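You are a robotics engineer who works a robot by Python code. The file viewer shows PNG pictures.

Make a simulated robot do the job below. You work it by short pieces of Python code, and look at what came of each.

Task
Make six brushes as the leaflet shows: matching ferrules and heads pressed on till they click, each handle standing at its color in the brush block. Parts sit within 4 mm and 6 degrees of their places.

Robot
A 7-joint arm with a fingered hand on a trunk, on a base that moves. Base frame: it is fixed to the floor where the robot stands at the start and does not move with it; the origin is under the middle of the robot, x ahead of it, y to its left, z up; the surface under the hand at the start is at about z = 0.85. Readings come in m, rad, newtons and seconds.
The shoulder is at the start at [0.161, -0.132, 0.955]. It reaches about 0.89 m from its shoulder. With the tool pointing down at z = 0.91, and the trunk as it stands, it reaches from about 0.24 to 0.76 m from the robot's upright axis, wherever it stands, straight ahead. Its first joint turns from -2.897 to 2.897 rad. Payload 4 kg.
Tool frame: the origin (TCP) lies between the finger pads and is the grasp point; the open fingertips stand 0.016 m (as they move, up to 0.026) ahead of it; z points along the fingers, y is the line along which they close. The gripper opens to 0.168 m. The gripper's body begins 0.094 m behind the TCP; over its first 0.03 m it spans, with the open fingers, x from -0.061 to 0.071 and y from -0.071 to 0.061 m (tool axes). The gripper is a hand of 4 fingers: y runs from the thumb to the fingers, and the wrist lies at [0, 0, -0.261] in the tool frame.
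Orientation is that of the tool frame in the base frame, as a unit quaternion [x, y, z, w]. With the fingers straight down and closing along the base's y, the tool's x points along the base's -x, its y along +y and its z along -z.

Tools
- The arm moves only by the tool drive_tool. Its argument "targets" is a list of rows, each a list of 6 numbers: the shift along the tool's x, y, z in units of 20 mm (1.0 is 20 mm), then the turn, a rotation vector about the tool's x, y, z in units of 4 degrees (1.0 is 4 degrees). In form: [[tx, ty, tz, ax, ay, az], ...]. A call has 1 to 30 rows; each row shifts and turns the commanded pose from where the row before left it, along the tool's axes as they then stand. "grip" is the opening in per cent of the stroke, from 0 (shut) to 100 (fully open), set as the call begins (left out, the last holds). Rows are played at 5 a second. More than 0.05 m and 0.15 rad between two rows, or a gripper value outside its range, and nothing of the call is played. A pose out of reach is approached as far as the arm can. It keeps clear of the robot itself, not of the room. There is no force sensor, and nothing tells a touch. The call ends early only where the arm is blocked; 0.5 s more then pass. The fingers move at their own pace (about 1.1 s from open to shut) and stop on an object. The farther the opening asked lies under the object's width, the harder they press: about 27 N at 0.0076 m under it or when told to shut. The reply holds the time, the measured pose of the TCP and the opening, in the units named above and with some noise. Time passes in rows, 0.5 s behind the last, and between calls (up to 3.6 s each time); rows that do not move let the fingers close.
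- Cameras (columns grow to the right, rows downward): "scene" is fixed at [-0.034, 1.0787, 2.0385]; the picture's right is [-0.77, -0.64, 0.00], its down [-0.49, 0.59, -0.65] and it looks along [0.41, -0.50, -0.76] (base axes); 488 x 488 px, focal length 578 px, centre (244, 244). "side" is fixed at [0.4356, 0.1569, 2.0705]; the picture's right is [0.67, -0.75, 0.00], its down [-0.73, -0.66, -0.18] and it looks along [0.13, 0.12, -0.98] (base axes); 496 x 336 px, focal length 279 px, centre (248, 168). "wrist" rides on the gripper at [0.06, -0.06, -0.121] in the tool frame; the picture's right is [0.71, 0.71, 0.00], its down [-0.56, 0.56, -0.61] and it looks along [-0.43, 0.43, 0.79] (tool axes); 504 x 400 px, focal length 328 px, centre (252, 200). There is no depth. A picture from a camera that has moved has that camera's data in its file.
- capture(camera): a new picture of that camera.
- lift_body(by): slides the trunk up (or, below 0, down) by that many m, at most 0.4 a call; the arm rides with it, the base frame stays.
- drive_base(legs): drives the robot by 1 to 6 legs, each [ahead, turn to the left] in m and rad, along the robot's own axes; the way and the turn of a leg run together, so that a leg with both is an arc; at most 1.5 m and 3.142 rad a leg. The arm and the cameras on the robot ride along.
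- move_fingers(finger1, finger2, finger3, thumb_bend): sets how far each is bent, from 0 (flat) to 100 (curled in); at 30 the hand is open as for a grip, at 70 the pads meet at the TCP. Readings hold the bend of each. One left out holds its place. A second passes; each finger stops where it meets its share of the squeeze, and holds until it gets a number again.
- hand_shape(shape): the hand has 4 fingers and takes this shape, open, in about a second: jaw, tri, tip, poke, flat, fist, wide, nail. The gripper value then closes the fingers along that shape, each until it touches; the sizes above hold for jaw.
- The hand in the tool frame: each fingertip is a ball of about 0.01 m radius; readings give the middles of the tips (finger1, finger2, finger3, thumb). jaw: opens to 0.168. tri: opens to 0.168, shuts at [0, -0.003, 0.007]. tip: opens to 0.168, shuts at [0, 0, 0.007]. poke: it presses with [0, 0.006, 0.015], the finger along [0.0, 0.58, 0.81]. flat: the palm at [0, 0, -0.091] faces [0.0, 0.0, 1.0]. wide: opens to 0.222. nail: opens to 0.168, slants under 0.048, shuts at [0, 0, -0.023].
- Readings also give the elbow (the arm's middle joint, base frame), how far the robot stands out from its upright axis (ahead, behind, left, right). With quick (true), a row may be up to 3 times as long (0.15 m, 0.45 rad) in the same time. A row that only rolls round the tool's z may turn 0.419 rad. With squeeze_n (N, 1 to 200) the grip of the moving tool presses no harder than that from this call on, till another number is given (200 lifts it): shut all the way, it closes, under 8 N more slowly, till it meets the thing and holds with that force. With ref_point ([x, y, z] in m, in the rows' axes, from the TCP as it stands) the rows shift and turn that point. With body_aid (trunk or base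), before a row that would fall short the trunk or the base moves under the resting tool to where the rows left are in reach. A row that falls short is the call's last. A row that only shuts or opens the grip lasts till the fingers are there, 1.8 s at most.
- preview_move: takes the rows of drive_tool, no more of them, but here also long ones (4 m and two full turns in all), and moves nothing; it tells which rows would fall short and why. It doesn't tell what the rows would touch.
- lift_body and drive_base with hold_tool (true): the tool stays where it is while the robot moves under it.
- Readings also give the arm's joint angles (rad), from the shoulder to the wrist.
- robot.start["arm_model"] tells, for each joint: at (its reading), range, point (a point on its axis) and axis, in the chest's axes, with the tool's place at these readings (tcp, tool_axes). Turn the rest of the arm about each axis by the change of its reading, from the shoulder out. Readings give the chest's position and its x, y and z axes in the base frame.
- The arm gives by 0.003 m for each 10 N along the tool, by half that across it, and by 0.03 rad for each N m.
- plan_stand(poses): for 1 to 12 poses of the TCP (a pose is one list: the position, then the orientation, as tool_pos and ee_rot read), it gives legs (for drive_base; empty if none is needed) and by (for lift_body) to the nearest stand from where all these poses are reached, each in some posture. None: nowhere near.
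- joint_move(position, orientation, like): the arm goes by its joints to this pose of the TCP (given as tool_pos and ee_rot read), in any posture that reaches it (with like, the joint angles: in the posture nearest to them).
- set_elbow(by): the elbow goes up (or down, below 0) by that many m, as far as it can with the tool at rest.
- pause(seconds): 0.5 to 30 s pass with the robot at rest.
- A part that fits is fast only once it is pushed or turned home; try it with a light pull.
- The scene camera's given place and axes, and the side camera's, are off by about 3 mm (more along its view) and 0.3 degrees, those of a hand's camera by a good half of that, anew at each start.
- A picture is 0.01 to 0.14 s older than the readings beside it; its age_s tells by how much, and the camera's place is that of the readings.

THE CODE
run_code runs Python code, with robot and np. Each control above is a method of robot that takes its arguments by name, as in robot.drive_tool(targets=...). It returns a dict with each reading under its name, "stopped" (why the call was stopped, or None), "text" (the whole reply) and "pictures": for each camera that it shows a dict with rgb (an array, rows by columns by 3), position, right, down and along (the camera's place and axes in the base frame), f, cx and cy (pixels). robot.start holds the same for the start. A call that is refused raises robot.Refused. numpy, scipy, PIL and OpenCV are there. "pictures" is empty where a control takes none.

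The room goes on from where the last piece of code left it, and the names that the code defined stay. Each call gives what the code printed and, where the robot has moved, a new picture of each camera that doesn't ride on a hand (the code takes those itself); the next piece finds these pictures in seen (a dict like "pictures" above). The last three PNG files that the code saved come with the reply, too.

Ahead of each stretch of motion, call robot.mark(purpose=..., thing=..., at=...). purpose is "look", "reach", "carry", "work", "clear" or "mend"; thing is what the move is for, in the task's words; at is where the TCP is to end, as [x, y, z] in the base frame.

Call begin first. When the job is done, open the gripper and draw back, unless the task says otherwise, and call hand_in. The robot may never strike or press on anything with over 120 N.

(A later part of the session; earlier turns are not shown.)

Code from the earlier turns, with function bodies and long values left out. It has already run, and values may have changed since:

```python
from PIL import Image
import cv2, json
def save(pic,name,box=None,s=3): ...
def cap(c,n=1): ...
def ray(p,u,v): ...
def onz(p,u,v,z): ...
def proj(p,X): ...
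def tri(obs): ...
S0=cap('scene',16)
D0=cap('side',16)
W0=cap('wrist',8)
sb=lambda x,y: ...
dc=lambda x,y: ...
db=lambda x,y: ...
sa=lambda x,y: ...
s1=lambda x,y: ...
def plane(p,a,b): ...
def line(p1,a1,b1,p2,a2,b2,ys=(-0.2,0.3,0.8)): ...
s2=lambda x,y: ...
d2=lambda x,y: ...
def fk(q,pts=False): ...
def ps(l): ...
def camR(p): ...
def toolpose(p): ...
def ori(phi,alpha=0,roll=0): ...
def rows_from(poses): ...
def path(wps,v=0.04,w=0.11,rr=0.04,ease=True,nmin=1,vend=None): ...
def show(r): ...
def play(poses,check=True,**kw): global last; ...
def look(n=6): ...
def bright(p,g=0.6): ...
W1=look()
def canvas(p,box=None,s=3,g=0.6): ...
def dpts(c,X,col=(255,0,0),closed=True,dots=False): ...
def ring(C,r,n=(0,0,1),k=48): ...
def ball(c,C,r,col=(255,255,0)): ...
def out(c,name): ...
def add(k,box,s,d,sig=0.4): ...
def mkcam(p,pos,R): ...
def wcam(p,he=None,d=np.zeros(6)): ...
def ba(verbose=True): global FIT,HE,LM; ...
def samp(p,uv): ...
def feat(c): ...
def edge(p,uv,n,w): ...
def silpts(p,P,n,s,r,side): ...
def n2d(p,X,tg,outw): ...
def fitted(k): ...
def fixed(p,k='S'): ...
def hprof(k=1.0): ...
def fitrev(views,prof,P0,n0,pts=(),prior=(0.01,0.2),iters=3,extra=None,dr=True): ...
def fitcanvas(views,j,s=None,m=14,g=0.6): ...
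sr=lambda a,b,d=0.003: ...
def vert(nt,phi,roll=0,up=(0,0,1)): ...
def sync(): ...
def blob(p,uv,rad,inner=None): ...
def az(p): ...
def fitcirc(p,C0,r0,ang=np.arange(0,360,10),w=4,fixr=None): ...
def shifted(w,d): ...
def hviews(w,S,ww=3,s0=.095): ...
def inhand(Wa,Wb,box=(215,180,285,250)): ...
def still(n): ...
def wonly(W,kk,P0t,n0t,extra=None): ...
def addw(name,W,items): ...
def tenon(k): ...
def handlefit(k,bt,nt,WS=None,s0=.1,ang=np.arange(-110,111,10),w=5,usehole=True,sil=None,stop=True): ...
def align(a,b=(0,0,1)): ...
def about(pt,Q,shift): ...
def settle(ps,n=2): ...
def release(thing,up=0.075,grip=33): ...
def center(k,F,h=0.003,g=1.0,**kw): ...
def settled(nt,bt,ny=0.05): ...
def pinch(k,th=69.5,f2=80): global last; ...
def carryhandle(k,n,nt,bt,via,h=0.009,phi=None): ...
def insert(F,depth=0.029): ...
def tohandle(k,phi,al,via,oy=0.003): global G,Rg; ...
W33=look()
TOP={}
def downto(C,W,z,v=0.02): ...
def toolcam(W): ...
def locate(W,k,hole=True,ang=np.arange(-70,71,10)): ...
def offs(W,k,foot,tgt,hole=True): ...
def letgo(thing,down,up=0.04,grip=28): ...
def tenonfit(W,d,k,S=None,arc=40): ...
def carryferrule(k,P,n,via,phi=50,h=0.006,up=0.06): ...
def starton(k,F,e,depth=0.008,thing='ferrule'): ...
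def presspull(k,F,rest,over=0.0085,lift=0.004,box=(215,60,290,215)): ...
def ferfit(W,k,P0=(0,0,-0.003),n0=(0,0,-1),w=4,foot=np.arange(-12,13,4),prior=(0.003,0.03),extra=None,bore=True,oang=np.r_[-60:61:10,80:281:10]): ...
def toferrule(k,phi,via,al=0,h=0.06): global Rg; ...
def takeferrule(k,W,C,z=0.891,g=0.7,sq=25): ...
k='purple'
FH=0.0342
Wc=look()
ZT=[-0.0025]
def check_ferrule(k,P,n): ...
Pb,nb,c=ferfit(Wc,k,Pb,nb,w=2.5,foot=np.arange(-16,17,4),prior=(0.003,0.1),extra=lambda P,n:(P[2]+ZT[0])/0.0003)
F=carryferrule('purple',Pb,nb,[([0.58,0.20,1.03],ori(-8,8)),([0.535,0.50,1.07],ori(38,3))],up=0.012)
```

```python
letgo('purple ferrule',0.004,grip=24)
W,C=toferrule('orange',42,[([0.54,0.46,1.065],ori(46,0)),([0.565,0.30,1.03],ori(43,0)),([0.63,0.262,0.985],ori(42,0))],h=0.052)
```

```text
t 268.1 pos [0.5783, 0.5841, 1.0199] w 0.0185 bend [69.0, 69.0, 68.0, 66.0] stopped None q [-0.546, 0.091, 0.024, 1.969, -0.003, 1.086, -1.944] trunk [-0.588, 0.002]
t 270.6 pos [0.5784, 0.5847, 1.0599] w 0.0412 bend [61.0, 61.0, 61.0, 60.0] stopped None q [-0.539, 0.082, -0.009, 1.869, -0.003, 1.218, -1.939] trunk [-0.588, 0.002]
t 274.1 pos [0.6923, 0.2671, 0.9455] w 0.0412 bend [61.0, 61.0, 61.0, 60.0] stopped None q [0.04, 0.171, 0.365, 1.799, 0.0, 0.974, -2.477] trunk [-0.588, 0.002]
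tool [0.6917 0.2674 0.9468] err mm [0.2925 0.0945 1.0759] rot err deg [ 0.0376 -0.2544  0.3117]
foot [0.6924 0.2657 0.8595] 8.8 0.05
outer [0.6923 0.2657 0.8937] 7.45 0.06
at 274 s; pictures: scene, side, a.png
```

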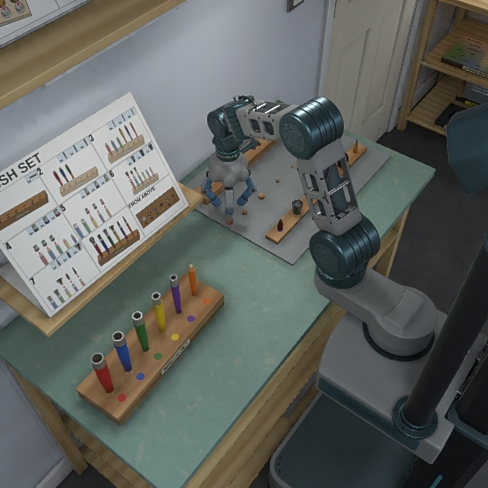

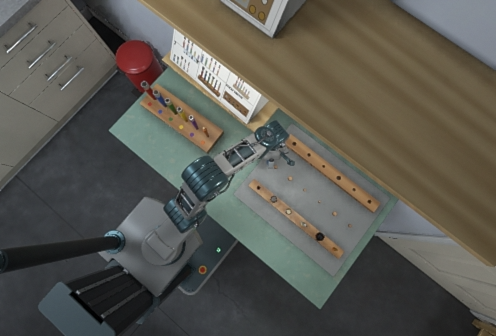

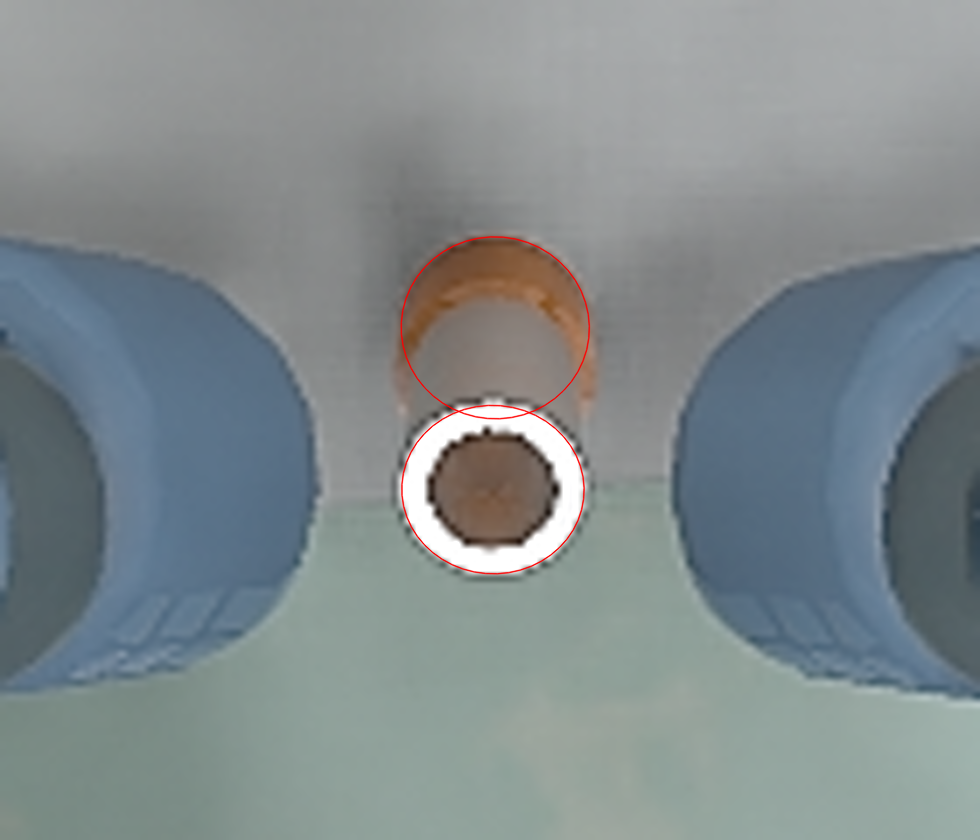

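```python
Pb,nb=takeferrule('orange',W,C,z=0.890)
```

```text
t 275.5 pos [0.6938, 0.266, 0.8891] w 0.0412 bend [61.0, 61.0, 61.0, 60.0] stopped None q [0.047, 0.166, 0.478, 1.85, -0.002, 0.81, -2.477] trunk [-0.588, 0.002]
t 277.2 pos [0.6935, 0.2659, 0.8893] w 0.0177 bend [69.0, 69.0, 69.0, 66.0] stopped None q [0.047, 0.166, 0.476, 1.852, 0.0, 0.808, -2.477] trunk [-0.588, 0.002]
[[0.0129, -0.0005, 0.0037], [-0.0001, 0.0138, 0.0055], [-0.0138, 0.0001, 0.0034], [0.0, -0.013, 0.0045]]
tool [0.6953 0.2646 0.89  ] err mm [ 3.465  -1.5012 -0.0376] rot err deg [-0.044  -0.3457  0.3133]
fit P [0.0017 0.0015 0.0049] n [ 0.0014 -0.0041  1.    ] lean deg 0.2 sd mm [0.39 0.39 0.78] sd deg [0.35 0.38] dr [0.02] med px [0.07]
top in tool mm [ 1.7 -1.5 -4.9] axis [ 0.001  0.004 -1.   ] foot [ 1.6 -1.6 29.3]
at 277 s; pictures: scene, side, b.png
```

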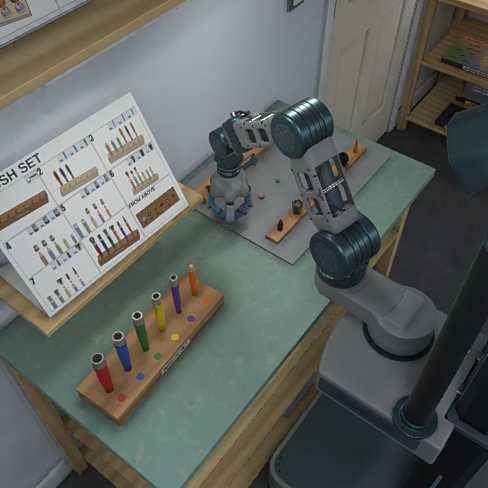

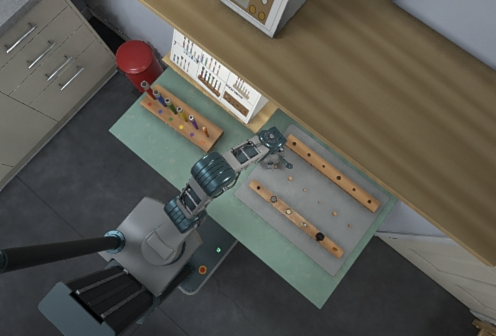

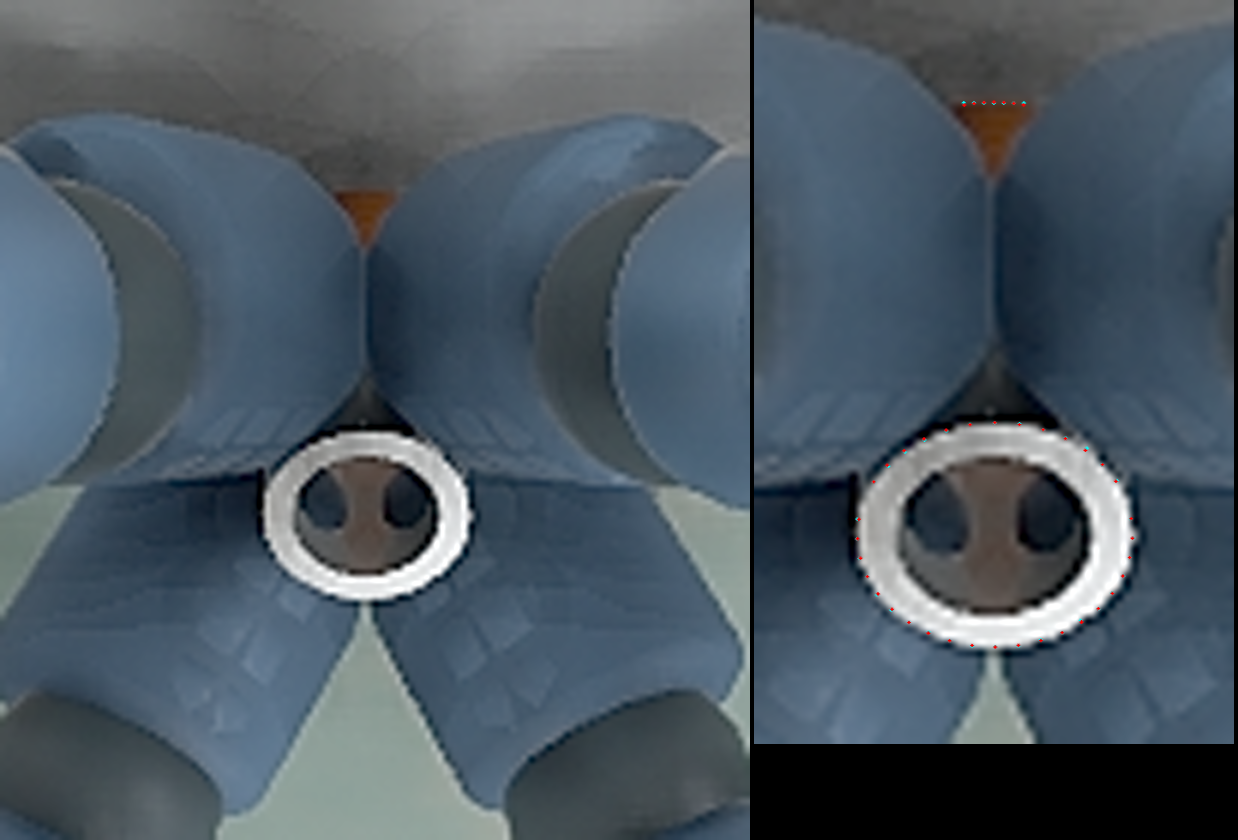

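```python
ZT[0]=-0.0033;Pb=np.array([0.0009,-0.0007,-0.0033]);nb=np.array([0,0,-1.])
F=carryferrule('orange',Pb,nb,[([0.62,0.265,0.975],ori(43,0)),([0.56,0.33,1.04],ori(46,0)),([0.555,0.46,1.07],ori(49,0))],up=0.04)
```

```text
t 280.9 pos [0.585, 0.5242, 1.0405] w 0.0177 bend [69.0, 69.0, 69.0, 66.0] stopped None q [-0.438, 0.103, -0.016, 1.943, 0.005, 1.21, -2.072] trunk [-0.588, 0.002]
[[0.0129, -0.0005, 0.0037], [-0.0002, 0.013, 0.0055], [-0.0138, 0.0001, 0.0034], [0.0, -0.013, 0.0045]]
tool [0.5863 0.5229 1.0406] err mm [ 2.0364 -0.7232  0.4421] rot err deg [ 0.0574 -0.3448  0.1271]
fit P [0.0007 0.0008 0.0034] n [ 0.0089 -0.0091  0.9999] lean deg 0.7 sd mm [0.21 0.2  0.41] sd deg [0.72 0.7 ] dr [0.05] med px [0.07]
top in tool mm [ 0.7 -0.8 -3.4] axis [ 0.009  0.009 -1.   ] foot [ 0.4 -1.1 30.8]
dot [-1.5  0.2  0. ] r 8.93 med 0.05 hole [0.7 0.8 0. ] r 5.60 med 0.06
foot-target mm [ 1.4 -0.4  6.6]
fit P [0.5841 0.5225 1.0032] n [-0.0002 -0.0023  1.    ] lean deg 0.1 sd mm [0.15 0.24 0.39] sd deg [0.13 0.22] dr [ 0.61 -0.12] med px [0.09 0.08]
top - TOP mm [-0.1  0.1 -0.1]
axis in base [-0.0187 -0.002   0.9998] foot-fit top [ 1.4 -0.4  6.6]
at 281 s; pictures: scene, side, a.png
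```

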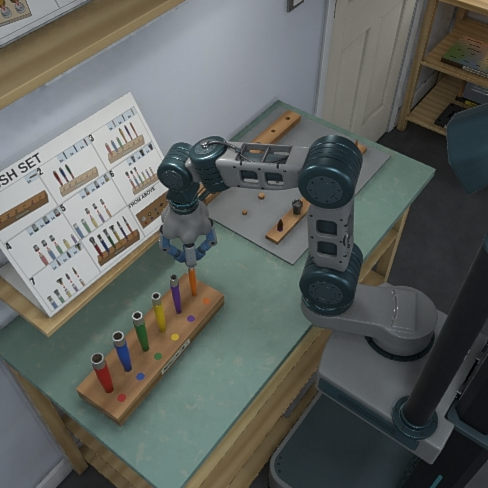

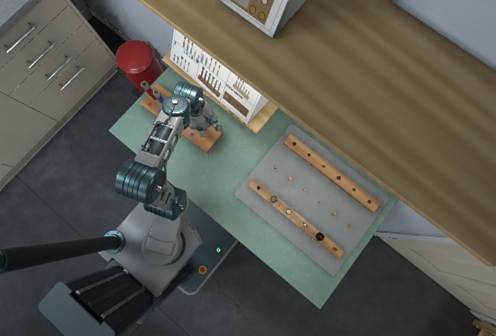

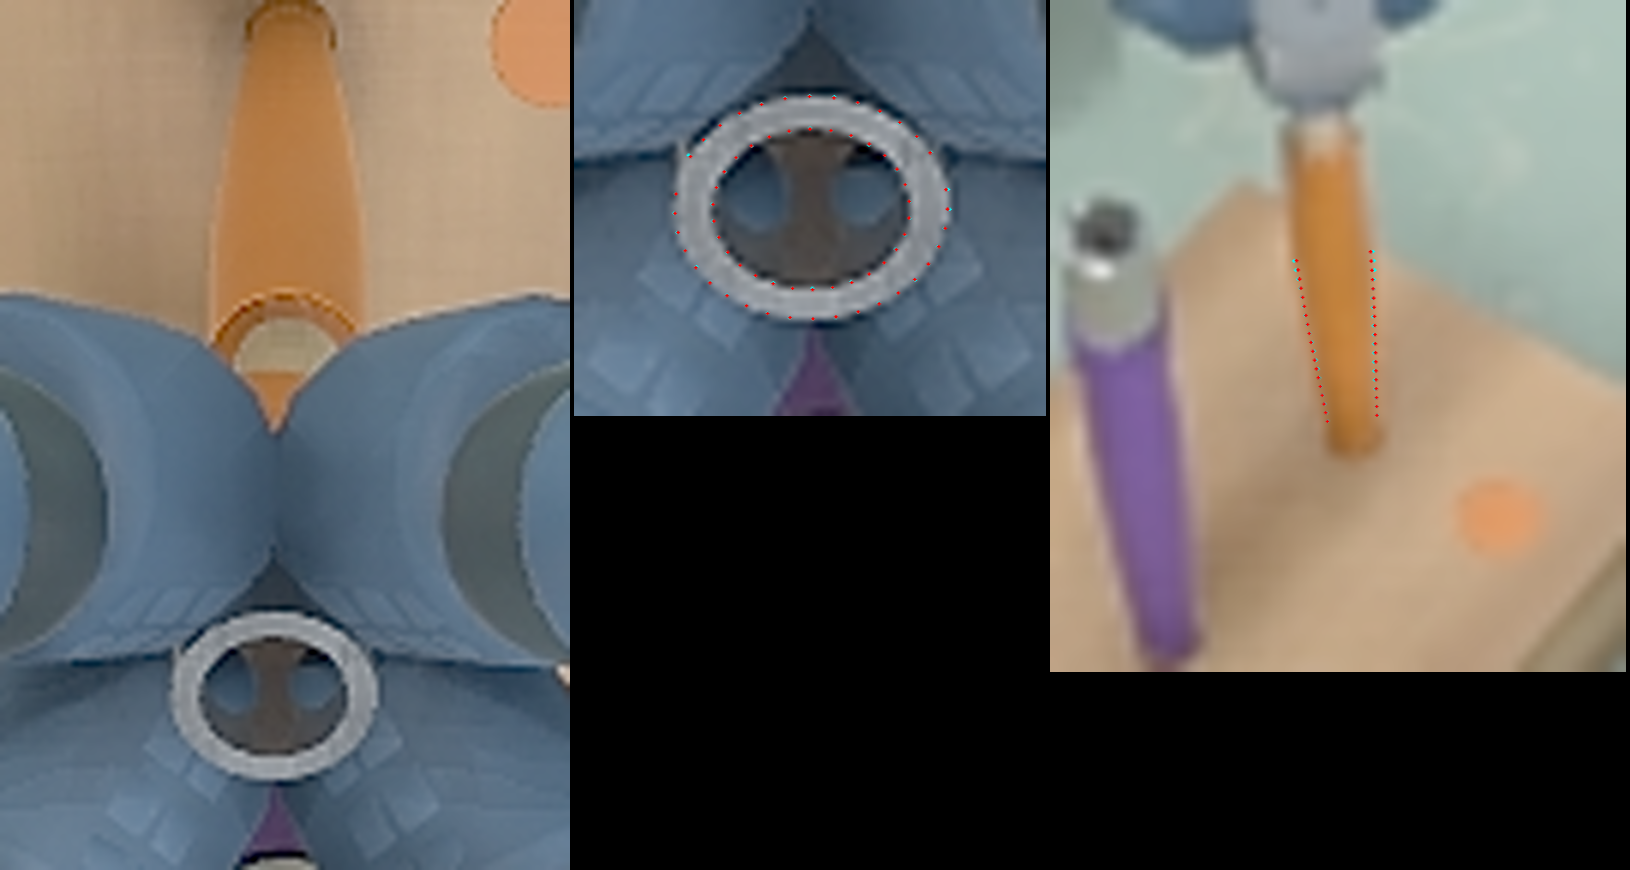

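```python
W54=starton('orange',F,np.array([0.0012,-0.0002,0.0068]))
```

```text
t 282.6 pos [0.5837, 0.5234, 1.0249] w 0.0177 bend [69.0, 69.0, 69.0, 66.0] stopped None q [-0.438, 0.101, -0.007, 1.984, 0.005, 1.157, -2.068] trunk [-0.588, 0.002]
tool [0.5839 0.5247 1.026 ] err mm [0.8655 0.9001 0.6457] rot err deg [ 0.0644 -0.406   0.0598]
in-hand shift px [-0.3  -0.27]
dot [-0.6 -1.5  0. ] r 8.92 med 0.05
foot-target mm [-0.1 -0.3 -8. ]
at 283 s; pictures: scene, side, a.png
```

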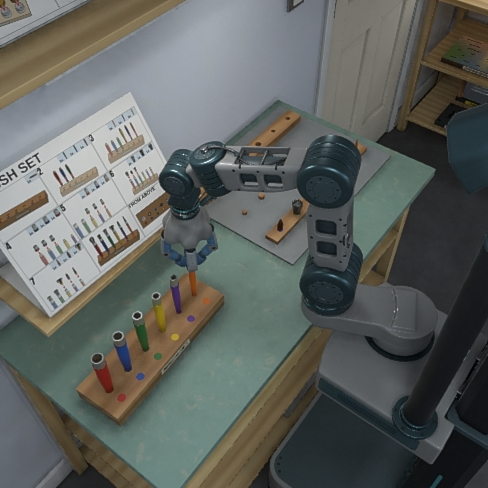

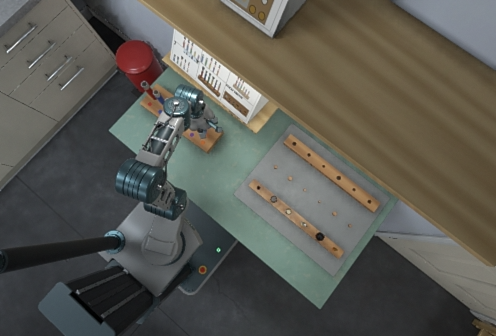

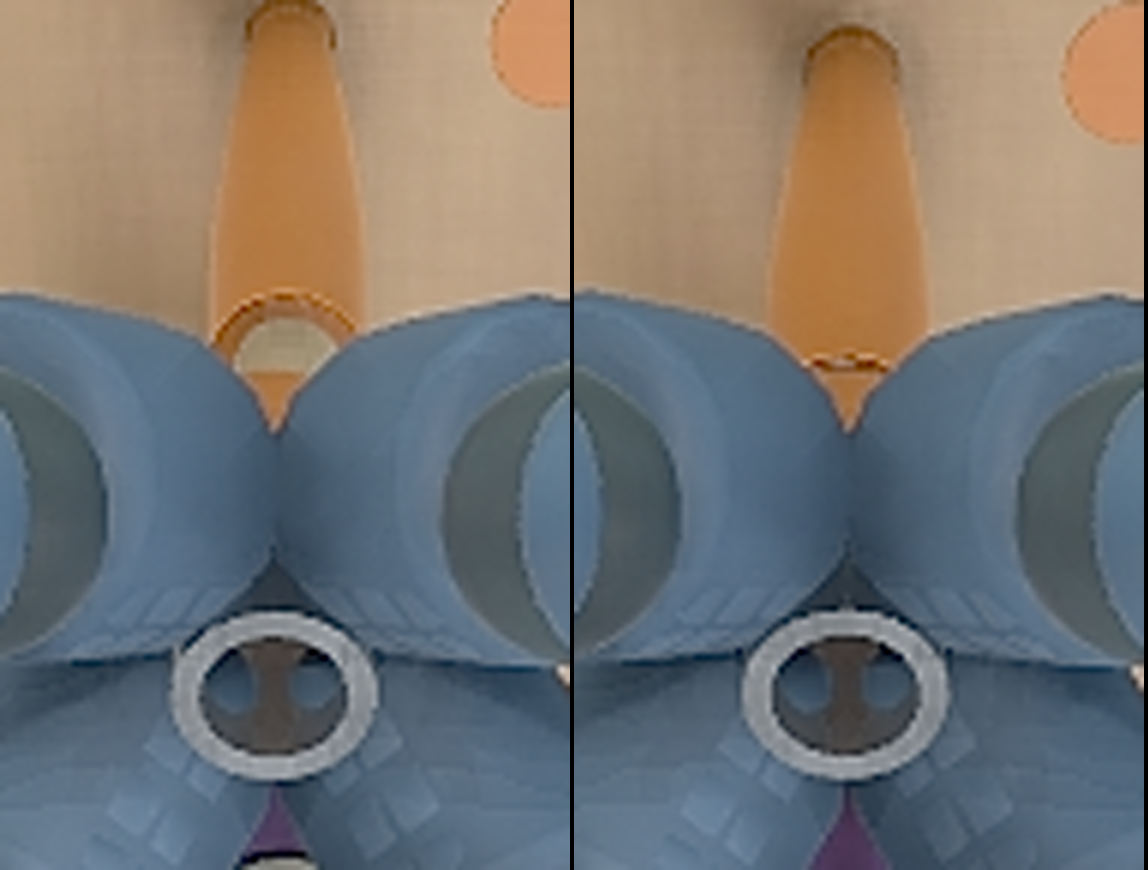

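```python
Wp,Wl=presspull('orange',F,0.0055,box=(215,60,290,210))
```

```text
t 283.9 pos [0.5839, 0.5243, 1.0174] w 0.0182 bend [69.0, 69.0, 69.0, 66.0] stopped None q [-0.436, 0.098, 0.003, 2.002, 0.003, 1.126, -2.066] trunk [-0.588, 0.002]
[[0.0129, -0.0005, 0.0037], [-0.0003, 0.0134, 0.0039], [-0.0128, 0.0006, 0.004], [0.0, -0.013, 0.0045]]
tool [0.5851 0.5244 1.0198] err mm [2.0267 0.6304 8.3733] rot err deg [ 0.1712 -0.6921  0.0207]
in-hand shift px [-0.77  0.56]
t 285.0 pos [0.5846, 0.5246, 1.0226] w 0.0181 bend [69.0, 69.0, 69.0, 66.0] stopped None q [-0.436, 0.096, -0.002, 1.988, 0.005, 1.15, -2.066] trunk [-0.588, 0.002]
[[0.0129, -0.0005, 0.0037], [-0.0003, 0.0134, 0.0039], [-0.0145, 0.0001, 0.004], [0.0001, -0.0142, 0.0039]]
tool [0.584 0.525 1.024] err mm [0.9219 1.2376 0.1041] rot err deg [ 0.0389 -0.4336  0.1285]
in-hand shift px [-0.57 -0.33]
at 285 s; pictures: scene, side, a.png
```

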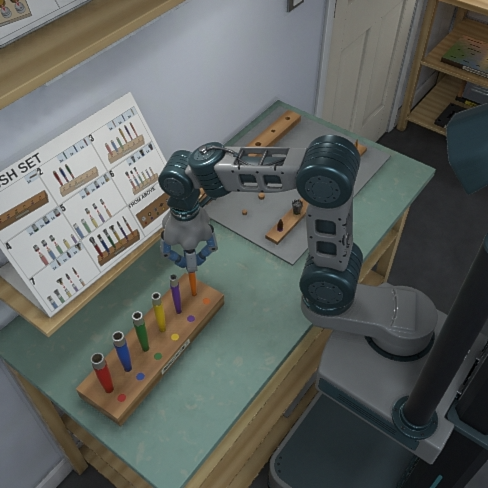

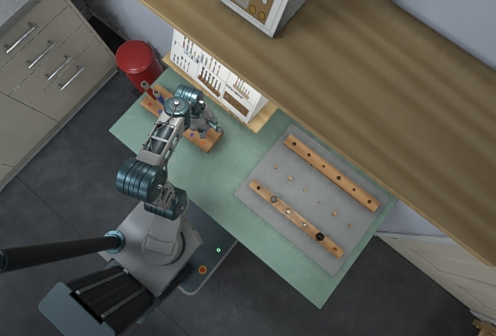

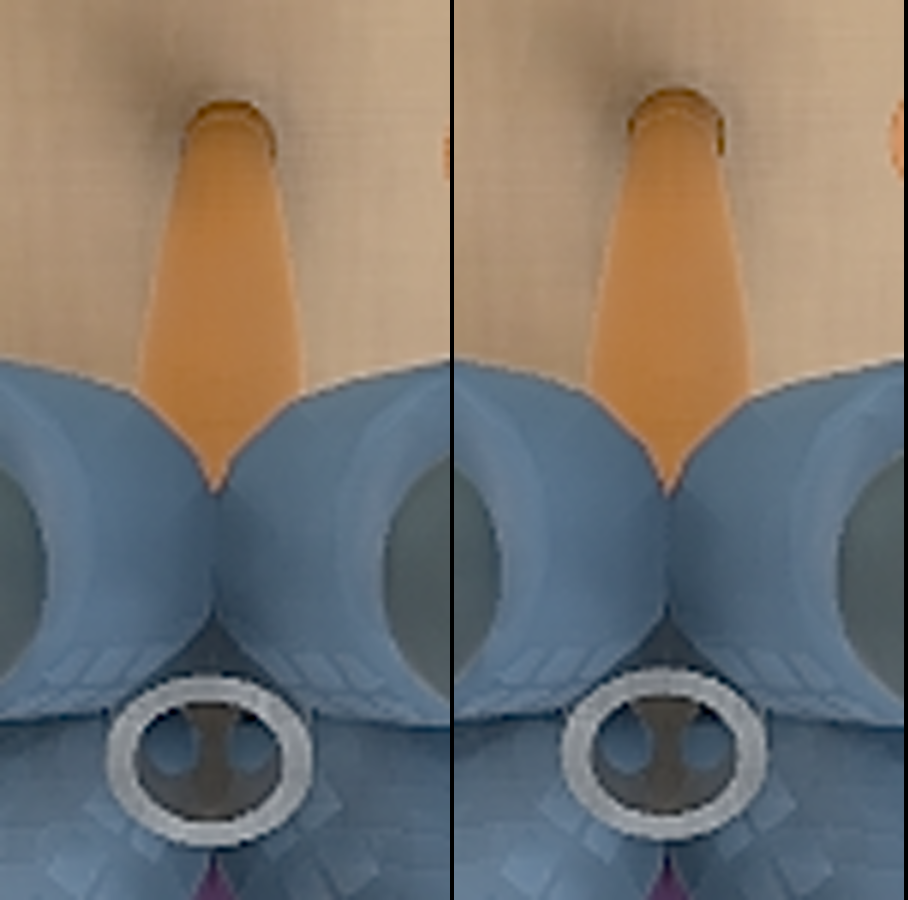

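```python
Sf=fixed(S0);Df=fixed(D0,'D')
br=np.array([0.7054,0.3998,1.025]);bl=tri([(Sf,250/5,80+1188/5),(Df,130+280/7,20+272/7)])[0];print(bl)
ex=(br-bl)/np.linalg.norm(br-bl)
o,dd=ray(Sf,652/5,80+58/5);t=(br-o)@ex/(dd@ex);tr=o+dd*t;ey=(tr-br)/np.linalg.norm(tr-br);print(tr,ey,np.linalg.norm(br-bl),np.linalg.norm(tr-br))
def rect(p,x0,x1,y0,y1,res=0.0002):
    X,Y=np.meshgrid(np.arange(x0,x1,res),np.arange(y1,y0,-res));P3=bl+X[...,None]*ex+Y[...,None]*ey;uv=proj(p,P3).astype(np.float32)-0.5
    return cv2.remap(p['rgb'],uv[...,0],uv[...,1],cv2.INTER_CUBIC)
Image.fromarray(rect(Sf,0.14,0.43,0,0.115,0.0002)).save('a.png')
Image.fromarray(rect(Sf,0.0,0.43,0,0.33,0.0004)).save('b.png')
out([canvas(S0,(270,135,370,240),9)],'c.png')
```

```text
[0.7051 0.8206 1.0256]
[0.8523 0.3995 1.2874] [ 0.4885 -0.0009  0.8726] 0.4208120896576923 0.30071879501215404
at 285 s; pictures: a.png, b.png, c.png
```

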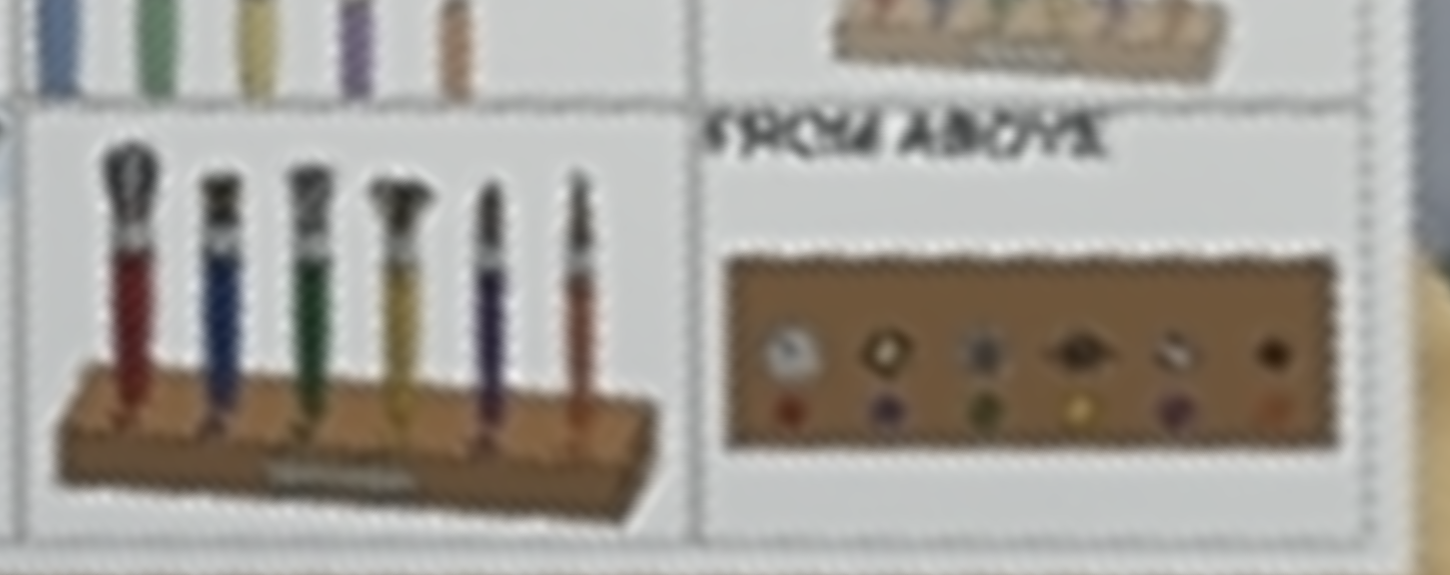

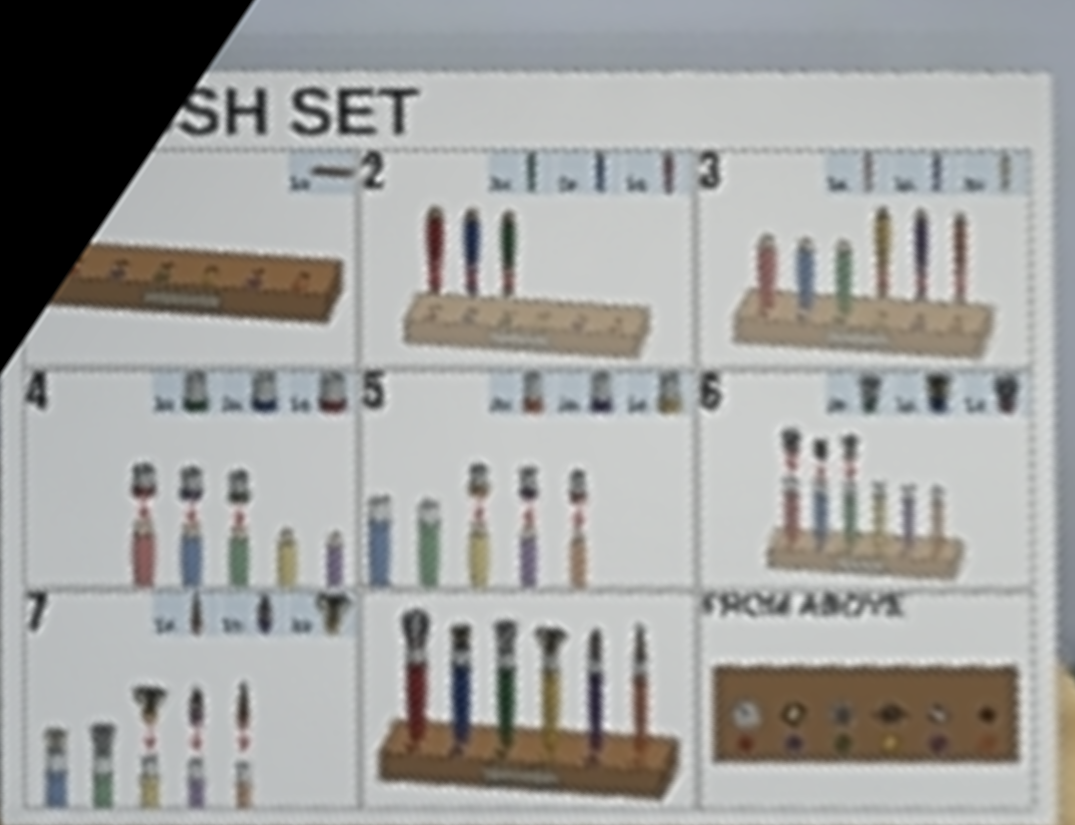

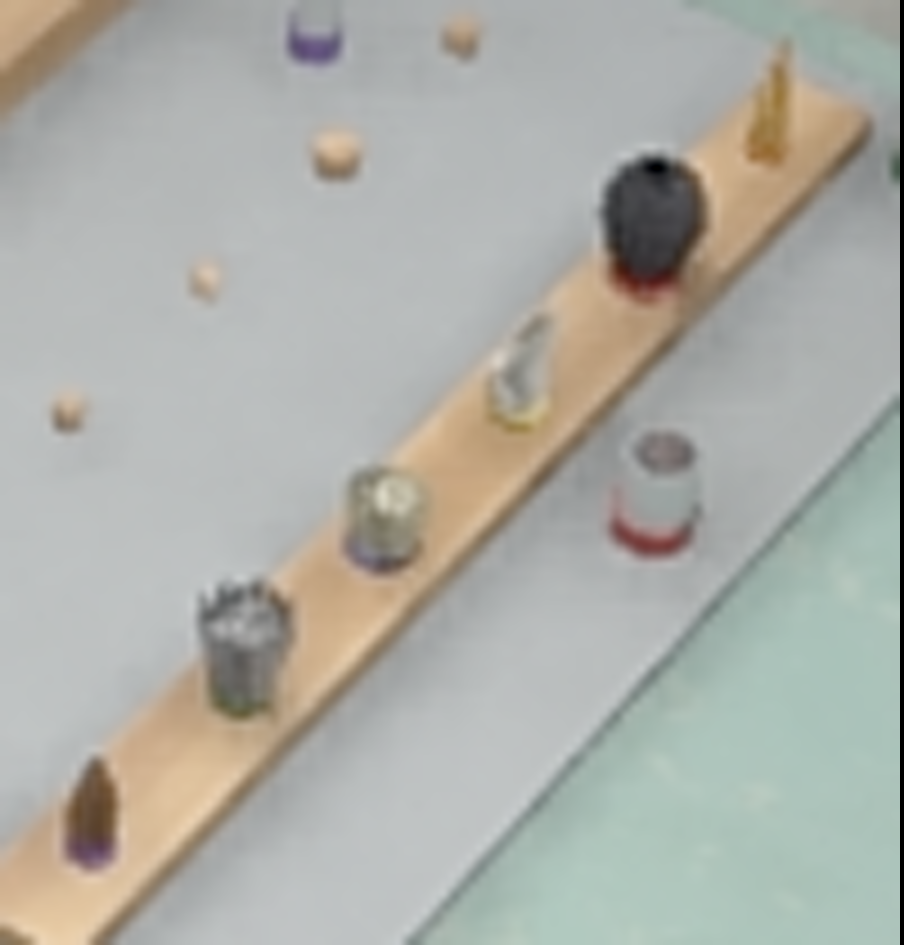

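```python
import inspect
for n in ['W0','W1','W33']:
    w=globals()[n];print(n,w['position'],w['along'])
def full(p,s=2):
    h,w=p['rgb'].shape[:2];return canvas(p,(0,0,w,h),s)
out(full(W0,3),'a.png');out(full(W1,3),'b.png');out(full(W33,3),'c.png')
```

```text
W0 [ 0.418  -0.2386  1.1924] [ 0.4336  0.4346 -0.7894]
W1 [ 0.4187 -0.239   1.2647] [ 0.4339  0.4331 -0.79  ]
W33 [ 0.4282 -0.029   1.0897] [ 0.6152  0.0063 -0.7883]
at 285 s; pictures: a.png, b.png, c.png
```

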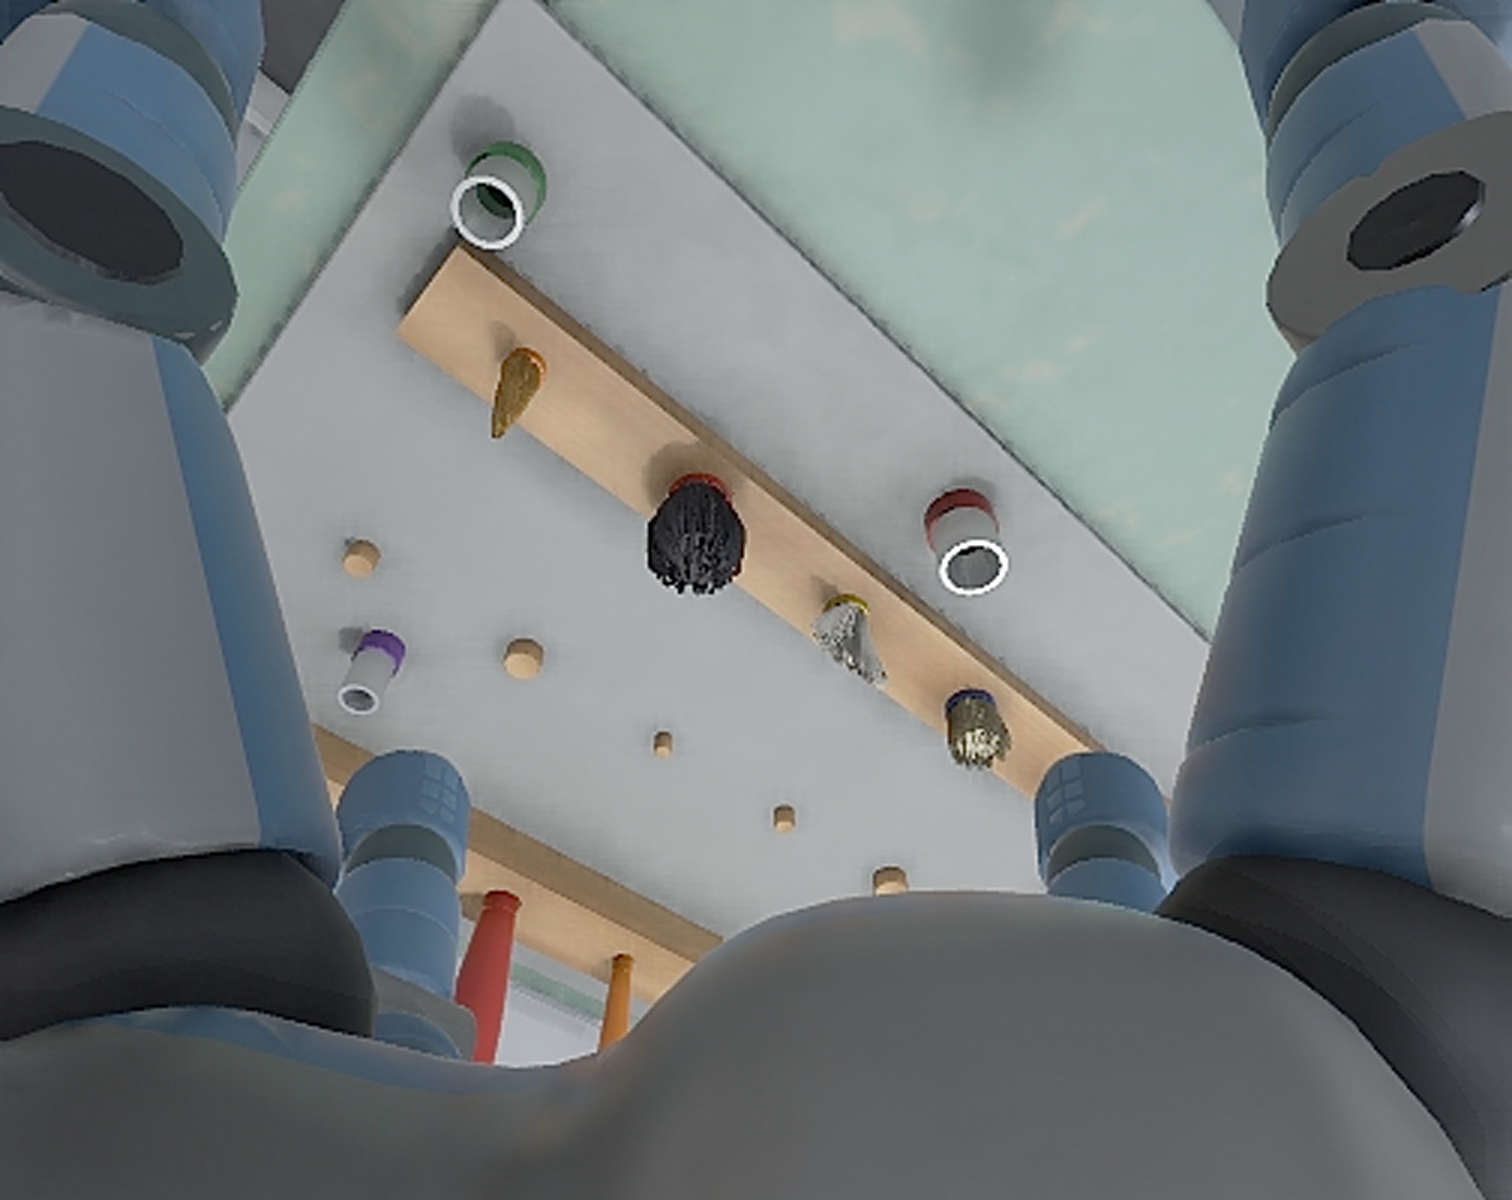

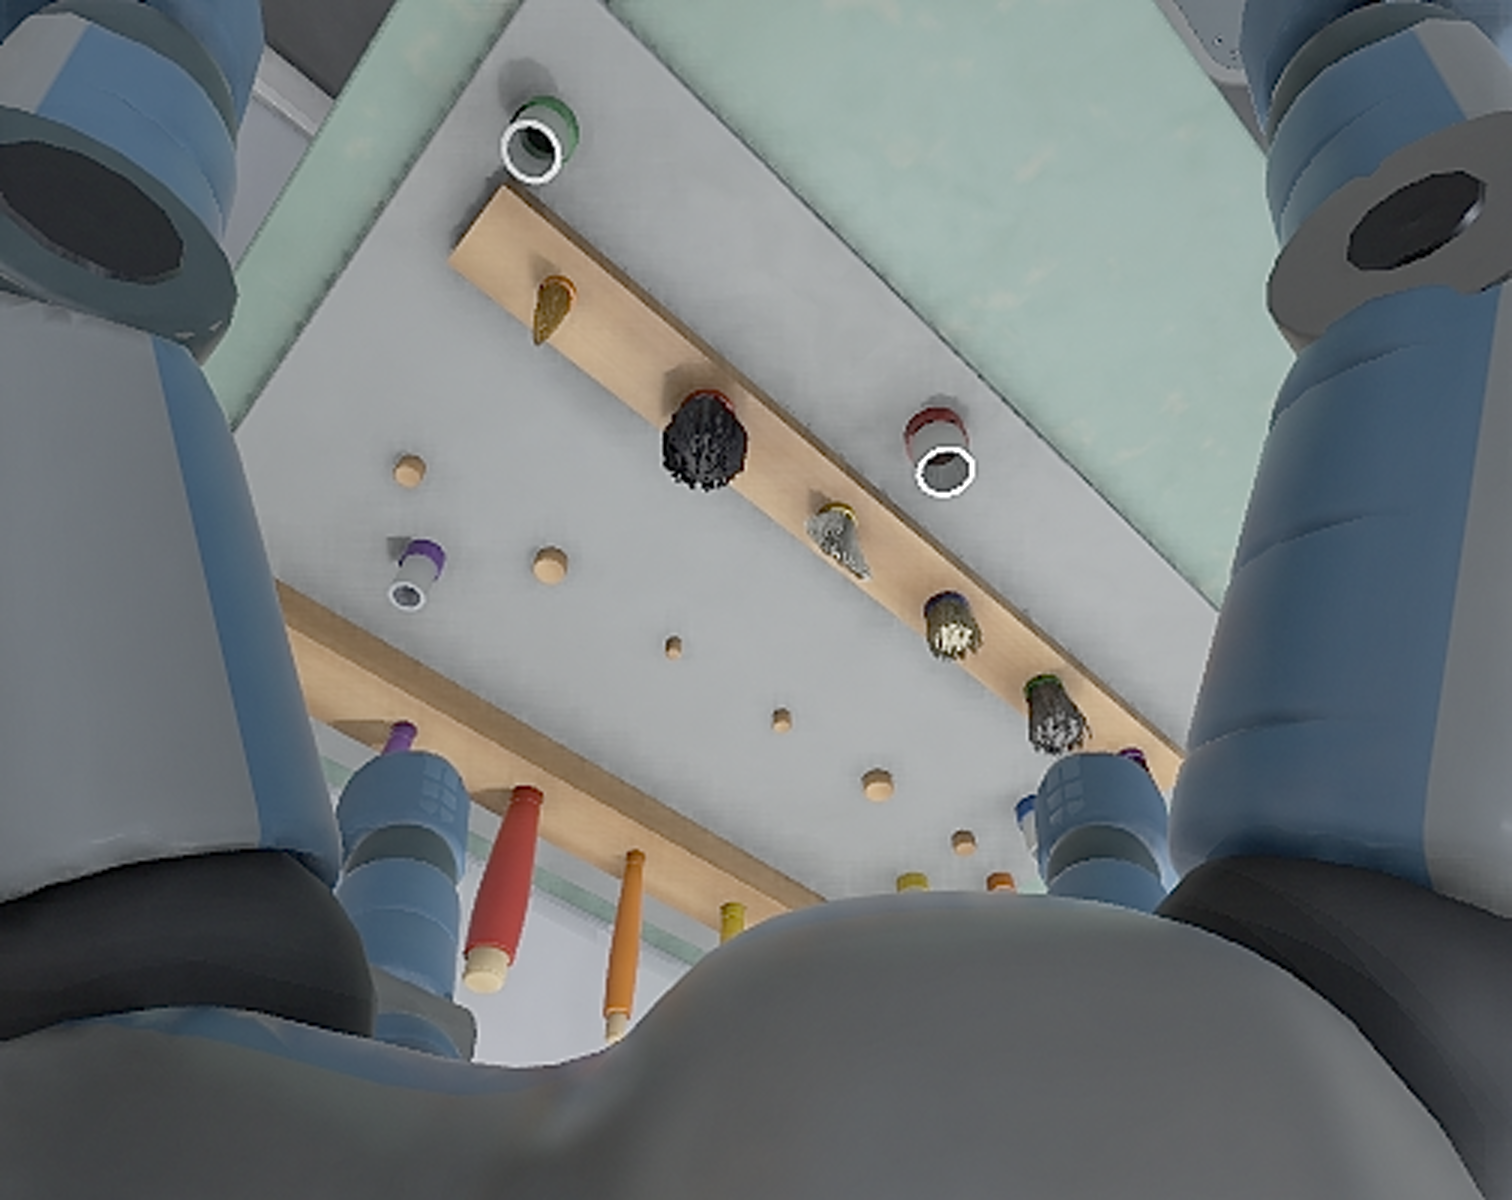

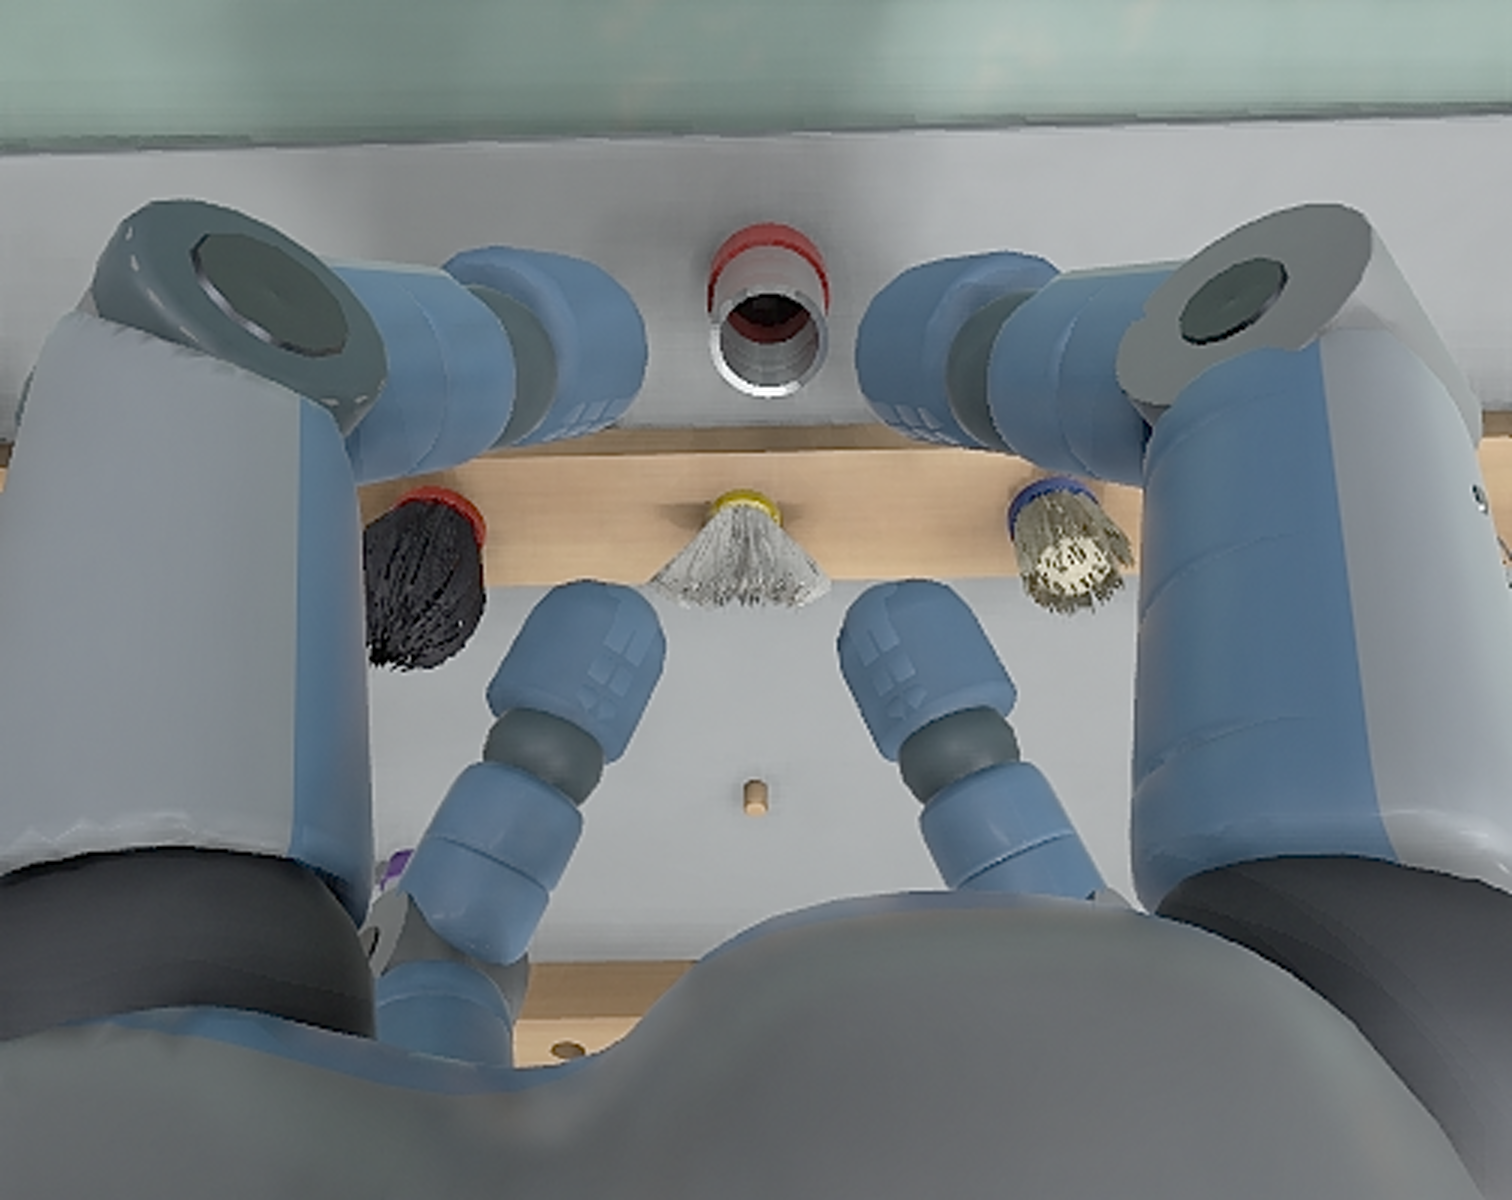

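```python
S60=cap('scene',16);D60=cap('side',16);W60=look()
out([canvas(S60,None,2),canvas(D60,None,2)],'a.png')
w=wcam(W33)
out(canvas(w,(110,150,390,235),6),'b.png')
w=wcam(W0)
out(canvas(w,(150,105,350,265),8),'c.png')
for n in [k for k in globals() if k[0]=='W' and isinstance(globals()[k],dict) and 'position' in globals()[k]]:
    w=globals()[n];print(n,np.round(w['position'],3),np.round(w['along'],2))
```

```text
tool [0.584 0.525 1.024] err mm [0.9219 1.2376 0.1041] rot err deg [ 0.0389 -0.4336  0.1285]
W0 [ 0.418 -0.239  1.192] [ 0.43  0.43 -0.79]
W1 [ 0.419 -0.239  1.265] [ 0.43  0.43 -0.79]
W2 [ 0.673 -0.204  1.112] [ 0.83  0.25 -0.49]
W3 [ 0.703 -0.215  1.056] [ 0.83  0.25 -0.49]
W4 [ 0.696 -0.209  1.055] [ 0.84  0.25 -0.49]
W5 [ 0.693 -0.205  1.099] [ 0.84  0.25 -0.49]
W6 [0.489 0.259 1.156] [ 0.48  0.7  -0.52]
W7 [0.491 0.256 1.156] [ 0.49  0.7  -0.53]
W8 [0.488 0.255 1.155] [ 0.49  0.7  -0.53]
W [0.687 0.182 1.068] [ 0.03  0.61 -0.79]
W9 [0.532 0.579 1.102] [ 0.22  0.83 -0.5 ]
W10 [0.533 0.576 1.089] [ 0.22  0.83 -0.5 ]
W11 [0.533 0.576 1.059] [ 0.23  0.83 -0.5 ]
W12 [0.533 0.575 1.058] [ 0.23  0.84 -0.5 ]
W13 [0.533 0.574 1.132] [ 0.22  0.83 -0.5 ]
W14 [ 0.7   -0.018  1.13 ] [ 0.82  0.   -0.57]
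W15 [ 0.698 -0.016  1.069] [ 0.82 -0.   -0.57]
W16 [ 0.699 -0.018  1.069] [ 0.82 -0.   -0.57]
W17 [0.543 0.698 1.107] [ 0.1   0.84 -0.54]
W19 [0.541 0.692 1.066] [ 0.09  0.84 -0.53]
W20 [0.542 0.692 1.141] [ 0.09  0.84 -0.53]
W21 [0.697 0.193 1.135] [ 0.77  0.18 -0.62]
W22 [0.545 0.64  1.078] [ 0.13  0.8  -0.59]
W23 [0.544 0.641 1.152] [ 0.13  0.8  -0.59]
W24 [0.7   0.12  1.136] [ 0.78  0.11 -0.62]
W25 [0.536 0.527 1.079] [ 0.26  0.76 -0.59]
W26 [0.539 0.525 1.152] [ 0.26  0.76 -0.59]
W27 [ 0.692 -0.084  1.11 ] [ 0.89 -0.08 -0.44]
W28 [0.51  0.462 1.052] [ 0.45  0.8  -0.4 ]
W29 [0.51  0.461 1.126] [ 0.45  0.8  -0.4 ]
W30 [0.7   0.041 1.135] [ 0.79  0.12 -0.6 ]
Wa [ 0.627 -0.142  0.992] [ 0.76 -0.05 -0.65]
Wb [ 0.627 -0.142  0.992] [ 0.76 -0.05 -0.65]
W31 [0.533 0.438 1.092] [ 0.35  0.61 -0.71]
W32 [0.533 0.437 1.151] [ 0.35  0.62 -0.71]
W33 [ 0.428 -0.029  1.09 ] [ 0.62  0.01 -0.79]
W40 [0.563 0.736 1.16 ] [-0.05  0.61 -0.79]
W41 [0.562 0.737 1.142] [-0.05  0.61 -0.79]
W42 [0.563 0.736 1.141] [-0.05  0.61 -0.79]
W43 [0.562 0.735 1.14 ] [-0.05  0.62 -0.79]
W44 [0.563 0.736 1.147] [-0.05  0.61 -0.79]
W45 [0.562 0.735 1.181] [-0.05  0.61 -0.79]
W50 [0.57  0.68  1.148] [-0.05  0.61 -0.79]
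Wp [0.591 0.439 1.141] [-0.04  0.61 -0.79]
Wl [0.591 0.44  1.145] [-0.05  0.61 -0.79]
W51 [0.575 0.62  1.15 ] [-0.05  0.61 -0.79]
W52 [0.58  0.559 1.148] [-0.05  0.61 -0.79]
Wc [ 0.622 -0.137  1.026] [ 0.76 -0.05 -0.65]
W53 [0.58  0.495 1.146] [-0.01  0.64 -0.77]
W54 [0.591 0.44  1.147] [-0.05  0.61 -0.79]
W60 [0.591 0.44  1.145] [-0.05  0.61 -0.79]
at 285 s; pictures: a.png, b.png, c.png
```

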